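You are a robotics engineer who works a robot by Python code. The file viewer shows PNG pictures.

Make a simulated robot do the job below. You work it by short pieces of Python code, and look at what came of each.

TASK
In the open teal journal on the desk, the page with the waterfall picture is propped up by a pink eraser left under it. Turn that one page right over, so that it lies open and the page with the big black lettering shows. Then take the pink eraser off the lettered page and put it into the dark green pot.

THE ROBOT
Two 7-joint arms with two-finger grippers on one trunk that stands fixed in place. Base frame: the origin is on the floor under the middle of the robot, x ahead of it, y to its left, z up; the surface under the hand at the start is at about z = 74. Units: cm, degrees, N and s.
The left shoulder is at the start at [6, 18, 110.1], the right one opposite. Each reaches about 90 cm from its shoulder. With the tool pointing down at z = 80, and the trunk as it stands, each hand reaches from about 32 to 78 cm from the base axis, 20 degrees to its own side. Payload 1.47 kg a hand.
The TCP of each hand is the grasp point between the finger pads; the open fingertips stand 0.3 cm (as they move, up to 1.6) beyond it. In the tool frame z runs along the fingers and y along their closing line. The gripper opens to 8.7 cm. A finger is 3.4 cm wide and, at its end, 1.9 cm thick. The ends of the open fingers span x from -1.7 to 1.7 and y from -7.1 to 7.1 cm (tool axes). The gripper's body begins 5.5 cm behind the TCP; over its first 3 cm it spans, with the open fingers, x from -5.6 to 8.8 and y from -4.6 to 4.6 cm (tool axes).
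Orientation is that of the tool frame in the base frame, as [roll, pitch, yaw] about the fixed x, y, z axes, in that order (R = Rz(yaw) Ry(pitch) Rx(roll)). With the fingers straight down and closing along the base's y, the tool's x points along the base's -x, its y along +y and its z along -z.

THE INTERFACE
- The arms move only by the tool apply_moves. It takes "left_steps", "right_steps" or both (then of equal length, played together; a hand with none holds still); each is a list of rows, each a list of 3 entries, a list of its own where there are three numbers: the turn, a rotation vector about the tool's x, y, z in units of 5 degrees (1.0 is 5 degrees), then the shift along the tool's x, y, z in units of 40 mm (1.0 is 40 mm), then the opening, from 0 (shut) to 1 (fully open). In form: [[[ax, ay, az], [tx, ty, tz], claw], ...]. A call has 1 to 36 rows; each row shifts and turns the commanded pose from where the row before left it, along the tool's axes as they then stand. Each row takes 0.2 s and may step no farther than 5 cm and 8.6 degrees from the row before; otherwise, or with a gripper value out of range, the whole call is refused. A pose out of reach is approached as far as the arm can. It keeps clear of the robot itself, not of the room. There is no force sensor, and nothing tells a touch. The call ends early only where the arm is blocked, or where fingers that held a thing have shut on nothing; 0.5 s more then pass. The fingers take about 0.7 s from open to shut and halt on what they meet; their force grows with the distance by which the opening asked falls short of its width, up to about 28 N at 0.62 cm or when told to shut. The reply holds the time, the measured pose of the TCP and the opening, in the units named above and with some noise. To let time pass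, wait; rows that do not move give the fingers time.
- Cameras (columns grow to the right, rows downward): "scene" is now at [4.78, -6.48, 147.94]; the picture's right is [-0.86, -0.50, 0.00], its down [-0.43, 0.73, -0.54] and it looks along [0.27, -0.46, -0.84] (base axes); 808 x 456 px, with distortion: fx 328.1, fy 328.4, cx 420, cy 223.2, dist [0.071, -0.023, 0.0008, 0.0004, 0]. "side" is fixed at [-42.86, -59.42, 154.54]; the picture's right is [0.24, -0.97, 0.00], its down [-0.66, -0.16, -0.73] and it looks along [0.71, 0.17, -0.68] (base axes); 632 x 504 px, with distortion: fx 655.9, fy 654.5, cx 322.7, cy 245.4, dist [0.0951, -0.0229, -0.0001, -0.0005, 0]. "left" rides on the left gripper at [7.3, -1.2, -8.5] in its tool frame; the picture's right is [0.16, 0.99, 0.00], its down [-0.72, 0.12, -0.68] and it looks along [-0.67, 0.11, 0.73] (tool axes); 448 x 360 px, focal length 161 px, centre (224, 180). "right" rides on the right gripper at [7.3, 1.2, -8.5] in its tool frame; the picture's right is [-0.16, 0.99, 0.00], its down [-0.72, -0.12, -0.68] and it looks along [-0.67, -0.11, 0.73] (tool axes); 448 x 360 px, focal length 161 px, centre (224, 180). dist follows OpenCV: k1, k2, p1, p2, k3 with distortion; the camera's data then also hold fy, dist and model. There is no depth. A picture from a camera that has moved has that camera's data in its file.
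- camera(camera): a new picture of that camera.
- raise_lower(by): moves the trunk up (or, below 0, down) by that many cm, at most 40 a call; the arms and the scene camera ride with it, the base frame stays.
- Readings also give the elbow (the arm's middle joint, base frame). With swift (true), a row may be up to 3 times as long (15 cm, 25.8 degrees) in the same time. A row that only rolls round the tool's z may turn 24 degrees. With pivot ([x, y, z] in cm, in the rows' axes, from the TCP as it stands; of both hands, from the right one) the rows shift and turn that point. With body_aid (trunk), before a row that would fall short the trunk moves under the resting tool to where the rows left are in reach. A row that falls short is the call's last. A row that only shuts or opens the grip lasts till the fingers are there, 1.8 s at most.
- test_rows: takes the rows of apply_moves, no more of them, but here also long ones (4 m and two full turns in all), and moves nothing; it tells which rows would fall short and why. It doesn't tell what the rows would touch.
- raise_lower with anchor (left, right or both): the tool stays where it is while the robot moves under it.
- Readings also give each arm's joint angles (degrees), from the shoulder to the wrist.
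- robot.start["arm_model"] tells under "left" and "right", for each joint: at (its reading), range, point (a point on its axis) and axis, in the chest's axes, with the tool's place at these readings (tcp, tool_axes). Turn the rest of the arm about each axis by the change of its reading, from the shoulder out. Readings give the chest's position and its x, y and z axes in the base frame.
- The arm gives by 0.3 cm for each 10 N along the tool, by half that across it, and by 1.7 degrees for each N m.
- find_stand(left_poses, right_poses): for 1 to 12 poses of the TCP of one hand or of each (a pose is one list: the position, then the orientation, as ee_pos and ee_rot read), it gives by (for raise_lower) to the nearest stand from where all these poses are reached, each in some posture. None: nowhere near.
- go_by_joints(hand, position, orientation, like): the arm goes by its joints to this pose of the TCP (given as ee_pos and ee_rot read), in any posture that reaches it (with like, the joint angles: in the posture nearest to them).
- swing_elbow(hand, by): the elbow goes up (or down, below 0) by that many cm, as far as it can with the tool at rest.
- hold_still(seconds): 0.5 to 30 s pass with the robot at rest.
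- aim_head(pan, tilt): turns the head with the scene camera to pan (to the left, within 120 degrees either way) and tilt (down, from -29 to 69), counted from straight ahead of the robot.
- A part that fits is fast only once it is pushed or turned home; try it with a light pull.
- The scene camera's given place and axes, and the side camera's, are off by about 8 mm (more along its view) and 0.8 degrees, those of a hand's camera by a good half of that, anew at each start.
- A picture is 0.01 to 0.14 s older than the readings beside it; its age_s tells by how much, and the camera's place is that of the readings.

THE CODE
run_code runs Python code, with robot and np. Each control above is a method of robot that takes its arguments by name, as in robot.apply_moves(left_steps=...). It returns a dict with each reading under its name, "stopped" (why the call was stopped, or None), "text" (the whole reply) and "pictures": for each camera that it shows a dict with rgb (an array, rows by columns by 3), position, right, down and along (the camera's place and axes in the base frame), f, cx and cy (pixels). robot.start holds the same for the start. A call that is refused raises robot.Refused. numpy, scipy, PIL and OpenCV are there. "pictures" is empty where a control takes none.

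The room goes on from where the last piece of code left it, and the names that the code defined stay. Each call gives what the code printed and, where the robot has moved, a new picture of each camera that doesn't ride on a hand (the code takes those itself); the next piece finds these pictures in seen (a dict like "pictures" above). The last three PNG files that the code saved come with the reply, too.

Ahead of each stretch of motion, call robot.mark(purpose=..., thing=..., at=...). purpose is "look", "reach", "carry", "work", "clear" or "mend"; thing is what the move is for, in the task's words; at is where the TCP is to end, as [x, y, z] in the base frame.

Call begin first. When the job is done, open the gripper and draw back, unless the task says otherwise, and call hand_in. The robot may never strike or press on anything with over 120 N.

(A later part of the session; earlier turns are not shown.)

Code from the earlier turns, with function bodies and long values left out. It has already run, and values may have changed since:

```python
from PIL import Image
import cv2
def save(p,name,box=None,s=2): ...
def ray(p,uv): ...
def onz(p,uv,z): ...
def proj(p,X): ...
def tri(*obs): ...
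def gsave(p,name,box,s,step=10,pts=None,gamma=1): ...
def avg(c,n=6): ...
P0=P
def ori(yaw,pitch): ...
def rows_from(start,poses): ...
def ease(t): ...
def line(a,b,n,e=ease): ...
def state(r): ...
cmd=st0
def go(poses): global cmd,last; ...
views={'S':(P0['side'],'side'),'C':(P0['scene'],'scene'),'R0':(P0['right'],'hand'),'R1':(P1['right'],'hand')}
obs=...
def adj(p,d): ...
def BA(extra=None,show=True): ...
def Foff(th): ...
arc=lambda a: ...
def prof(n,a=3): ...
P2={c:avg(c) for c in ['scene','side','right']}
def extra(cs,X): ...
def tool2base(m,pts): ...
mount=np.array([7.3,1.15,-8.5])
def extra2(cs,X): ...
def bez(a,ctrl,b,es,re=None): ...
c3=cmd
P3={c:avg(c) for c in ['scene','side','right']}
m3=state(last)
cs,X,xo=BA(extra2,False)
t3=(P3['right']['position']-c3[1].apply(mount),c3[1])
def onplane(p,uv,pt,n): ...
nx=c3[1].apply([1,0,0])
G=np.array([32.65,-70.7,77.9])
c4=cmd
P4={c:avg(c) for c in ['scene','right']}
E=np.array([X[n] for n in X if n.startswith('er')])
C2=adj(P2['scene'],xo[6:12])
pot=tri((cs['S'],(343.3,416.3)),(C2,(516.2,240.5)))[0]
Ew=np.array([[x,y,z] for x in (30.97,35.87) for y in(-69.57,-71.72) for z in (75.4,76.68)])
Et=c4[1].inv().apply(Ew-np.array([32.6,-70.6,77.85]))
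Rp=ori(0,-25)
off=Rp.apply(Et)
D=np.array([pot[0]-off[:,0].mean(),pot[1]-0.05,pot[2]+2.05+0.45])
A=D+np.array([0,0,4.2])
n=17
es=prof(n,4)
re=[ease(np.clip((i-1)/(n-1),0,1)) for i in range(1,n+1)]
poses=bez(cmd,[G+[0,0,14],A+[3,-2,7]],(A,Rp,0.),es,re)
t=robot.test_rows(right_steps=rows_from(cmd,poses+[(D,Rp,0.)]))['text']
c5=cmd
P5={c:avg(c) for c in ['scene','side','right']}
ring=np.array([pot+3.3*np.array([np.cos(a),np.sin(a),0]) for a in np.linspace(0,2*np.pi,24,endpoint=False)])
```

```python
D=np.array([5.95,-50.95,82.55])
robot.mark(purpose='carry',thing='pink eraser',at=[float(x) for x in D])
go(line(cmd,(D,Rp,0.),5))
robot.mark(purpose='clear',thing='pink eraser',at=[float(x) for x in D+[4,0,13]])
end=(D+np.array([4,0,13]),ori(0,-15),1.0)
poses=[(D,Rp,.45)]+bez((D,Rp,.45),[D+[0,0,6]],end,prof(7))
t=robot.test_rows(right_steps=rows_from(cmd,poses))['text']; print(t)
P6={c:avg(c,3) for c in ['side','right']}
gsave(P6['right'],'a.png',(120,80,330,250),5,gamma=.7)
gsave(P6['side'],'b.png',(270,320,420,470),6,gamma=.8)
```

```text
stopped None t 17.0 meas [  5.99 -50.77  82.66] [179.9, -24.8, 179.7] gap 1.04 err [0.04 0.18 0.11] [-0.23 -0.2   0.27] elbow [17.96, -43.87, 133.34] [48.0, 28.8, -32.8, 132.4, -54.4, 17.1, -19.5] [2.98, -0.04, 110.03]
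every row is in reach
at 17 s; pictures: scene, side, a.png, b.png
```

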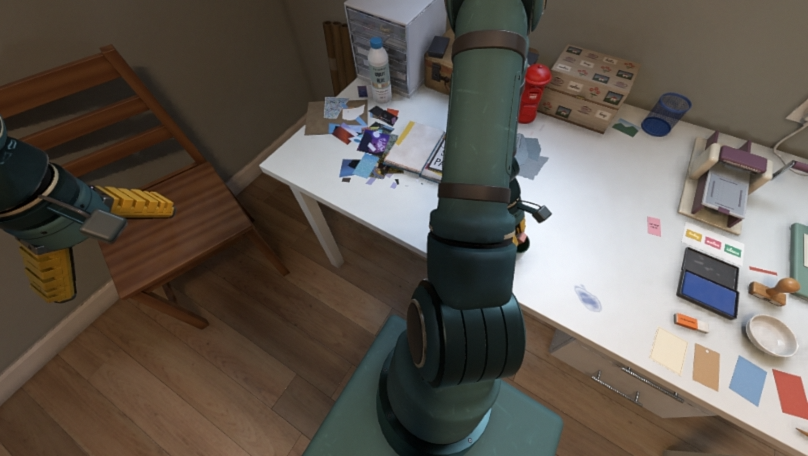

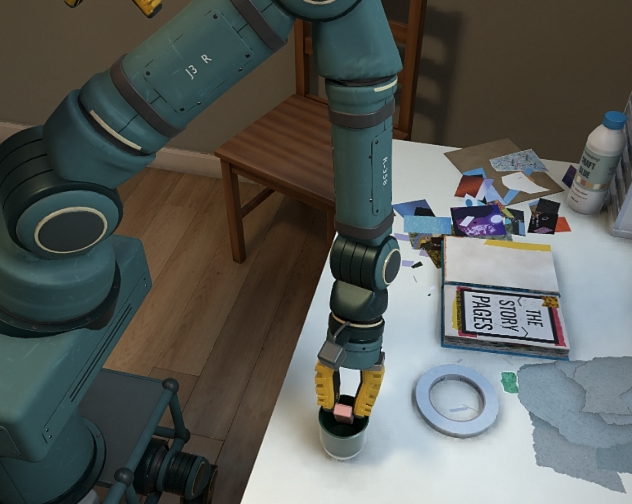

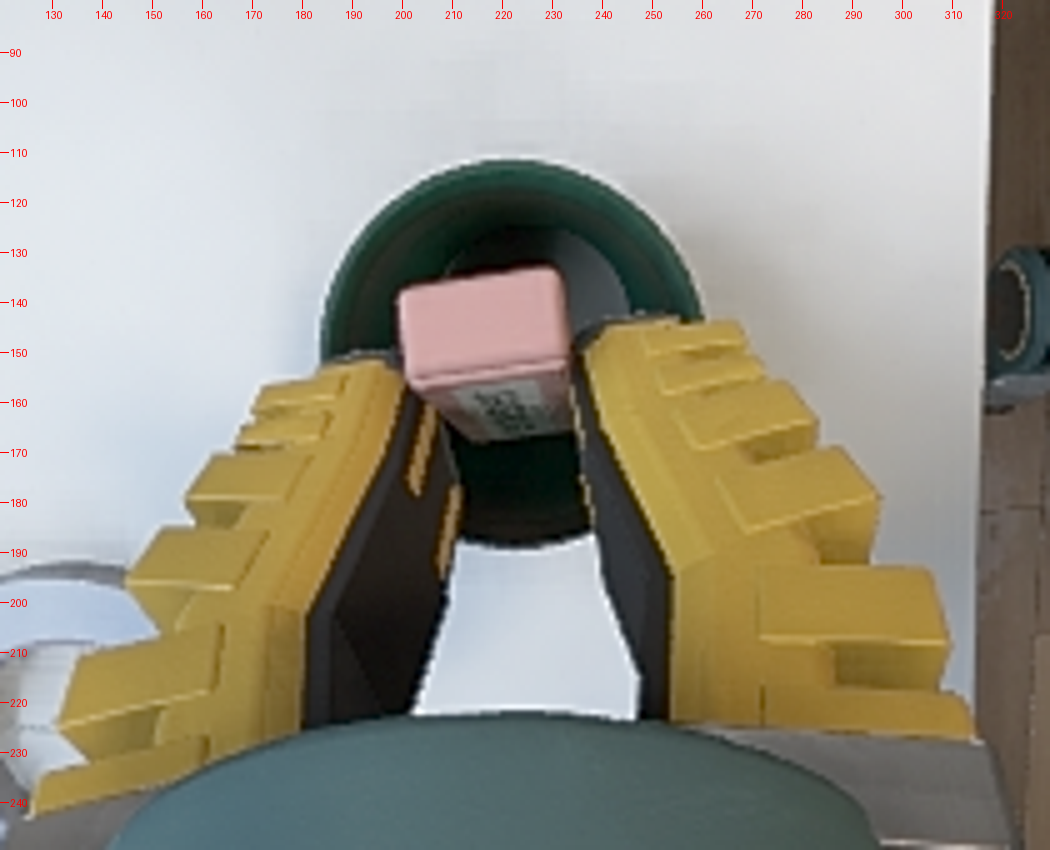

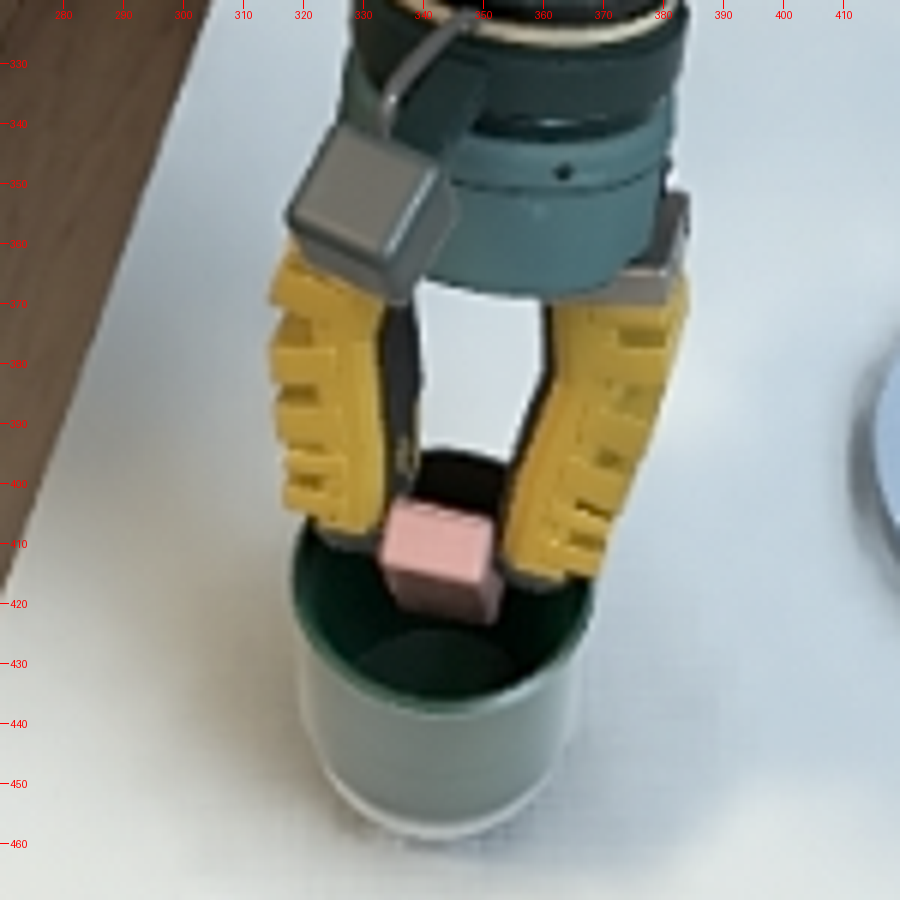

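```python
robot.mark(purpose='clear',thing='pink eraser',at=[float(x) for x in end[0]])
go(poses)
P7={c:avg(c) for c in ['scene','side','right']}
gsave(P7['right'],'a.png',(150,50,300,190),7,gamma=.7)
gsave(P7['side'],'b.png',(290,190,620,480),4,gamma=.8,step=20)
df=np.abs(P7['side']['rgb'].astype(int)-P0['side']['rgb']).astype(np.uint8)
Image.fromarray(np.clip(df*2.,0,255).astype(np.uint8)).resize((1264,1008)).save('c.png')
```

```text
stopped None t 19.4 meas [  9.97 -50.83  95.67] [179.9, -15.1, -179.9] gap 8.72 err [0.02 0.12 0.12] [-0.07  0.1  -0.1 ] elbow [7.47, -34.51, 142.71] [50.5, 1.3, -22.7, 133.9, -35.4, 35.6, -43.0] [2.98, -0.04, 110.03]
at 19 s; pictures: scene, side, a.png, b.png, c.png
```

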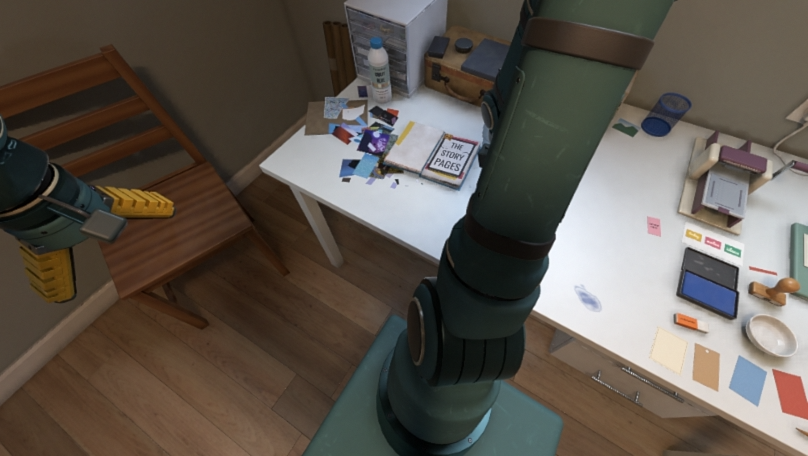

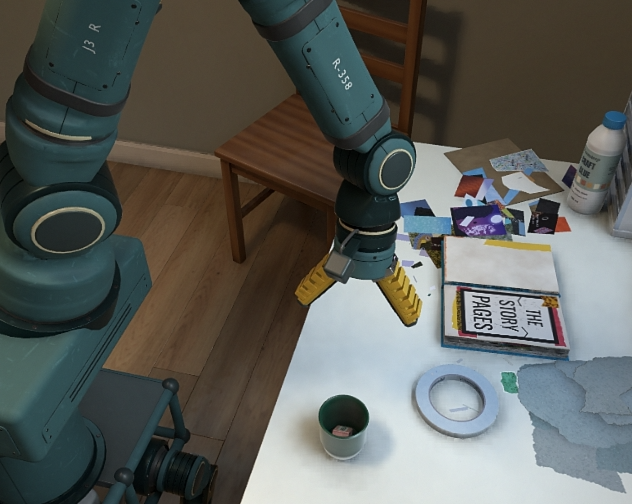

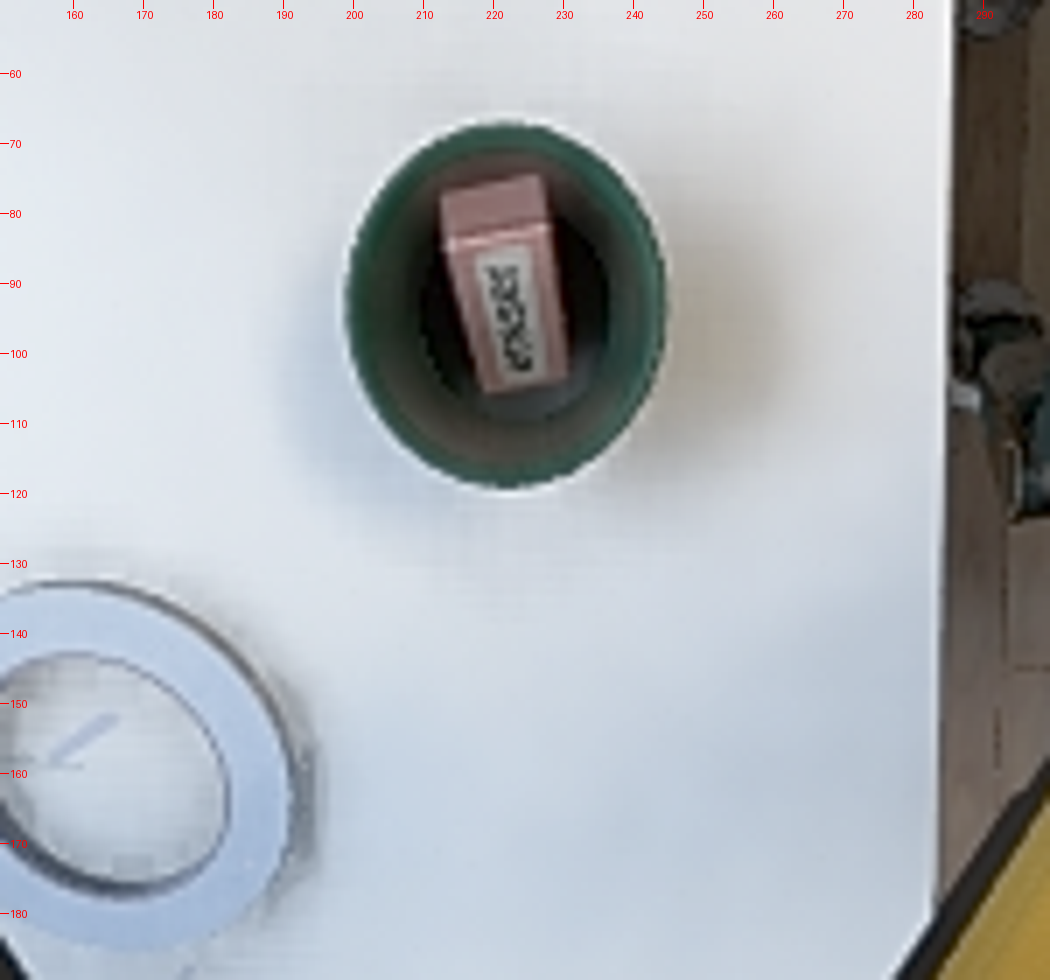

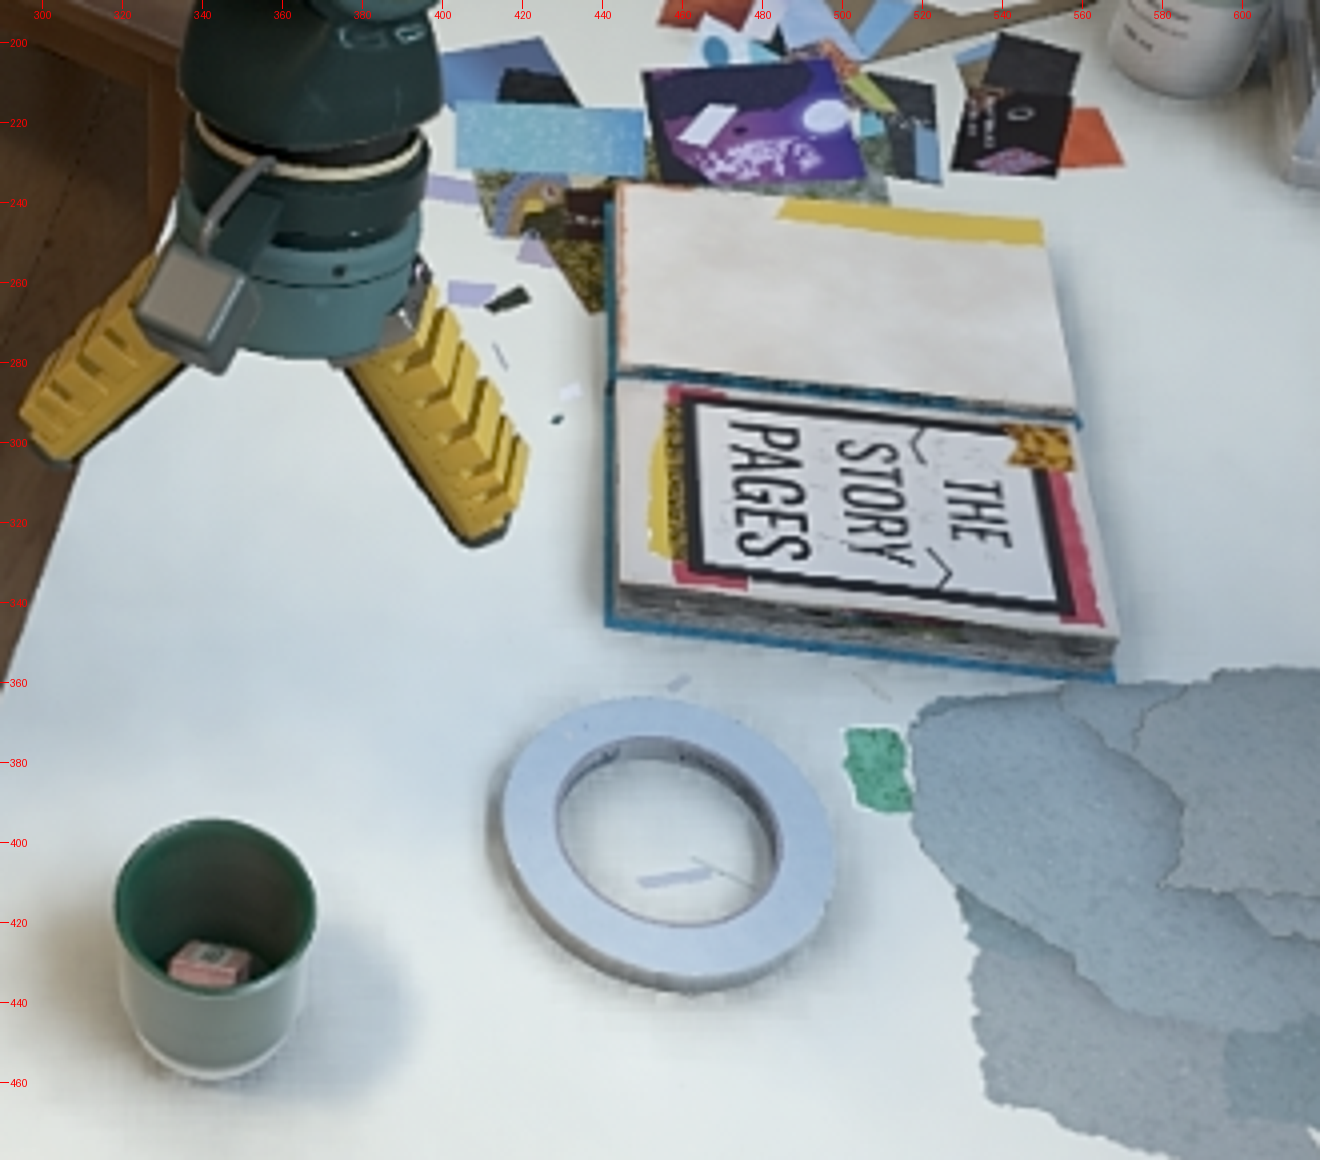

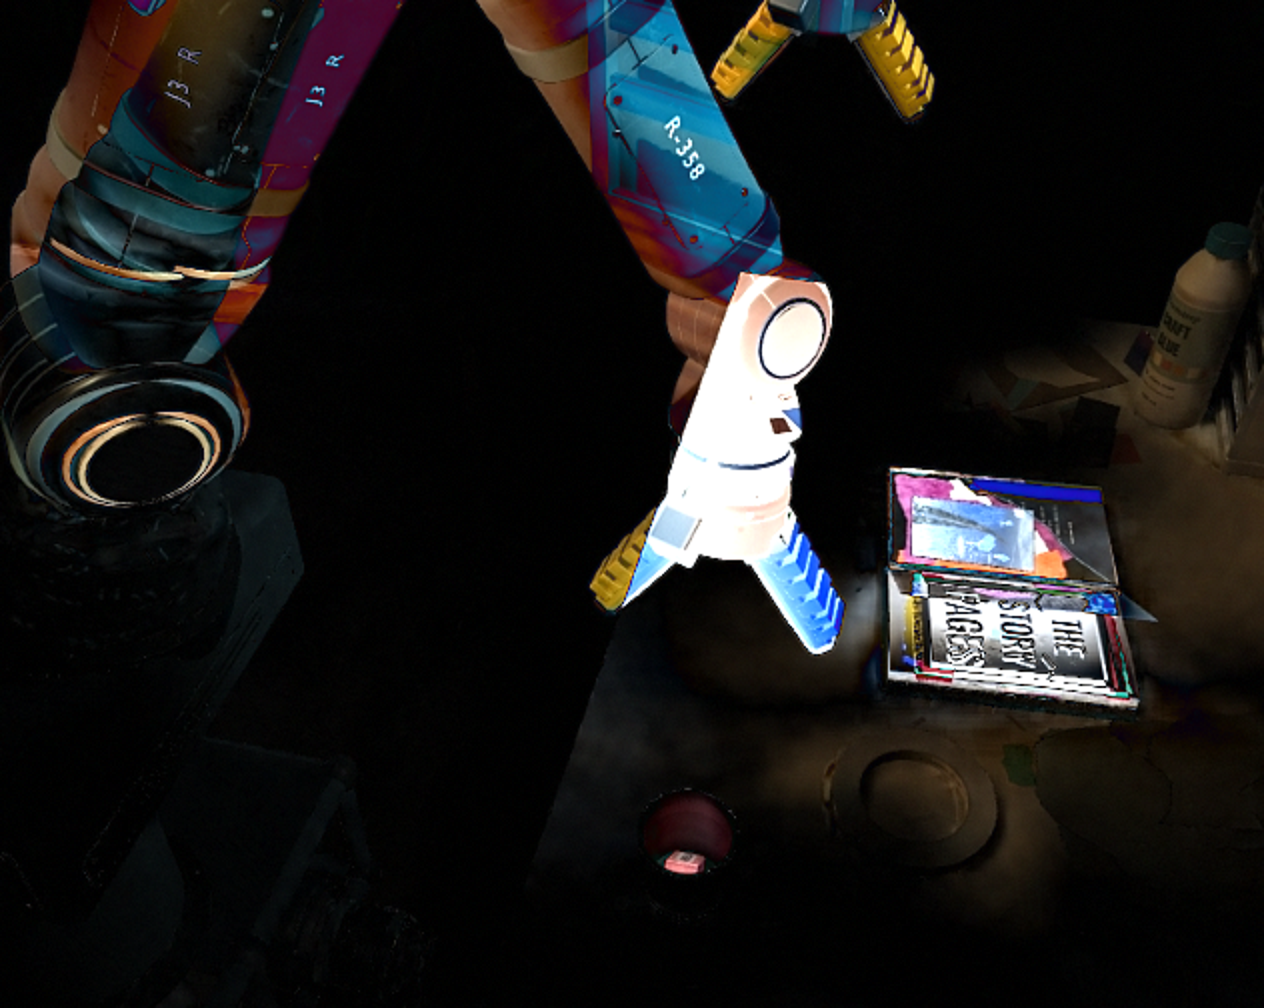

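```python
ims=[Image.fromarray(p['side']['rgb']).crop((430,225,580,365)).resize((525,490),Image.BICUBIC) for p in (P5,P6,P7)]
o=Image.new('RGB',(1575,490)); [o.paste(im,(525*i,0)) for i,im in enumerate(ims)]; o.save('a.png')
g=lambda p,b:cv2.cvtColor(p['side']['rgb'],cv2.COLOR_RGB2GRAY)[b[1]:b[3],b[0]:b[2]].astype(np.float32)
for b in [(450,290,578,354),(450,225,578,289)]: print(cv2.phaseCorrelate(g(P5,b),g(P7,b)),cv2.phaseCorrelate(g(P6,b),g(P7,b)))
save(P5['right'],'b.png',None,2.5)
```

```text
((-0.005251093061474421, -0.0009609947893380877), 1.0008358224877156) ((0.0021402340907954454, 0.007162299986081422), 0.9977563209831715)
((0.010732418968459001, 0.0007608734891562108), 0.9925193389644846) ((0.027308170829563494, -0.014727473096826316), 0.9889104857575148)
at 19 s; pictures: a.png, b.png
```

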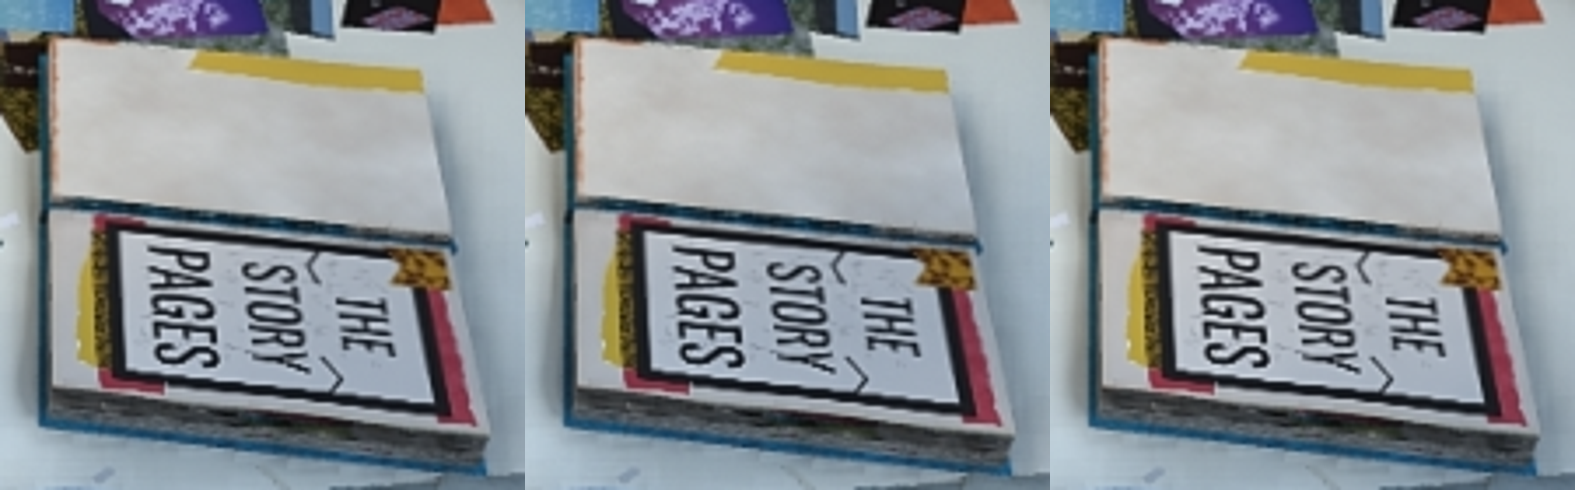

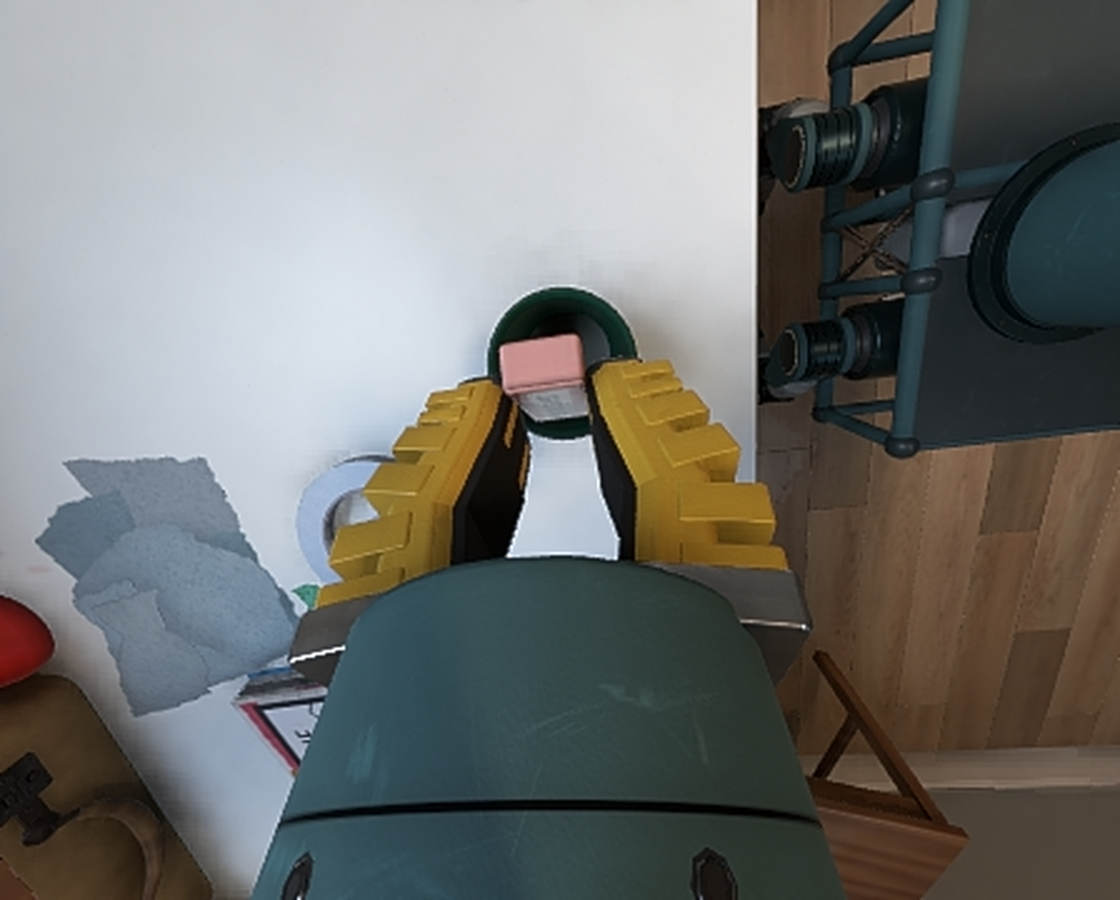

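Request:
hand_in()

```text
Handed in.
```

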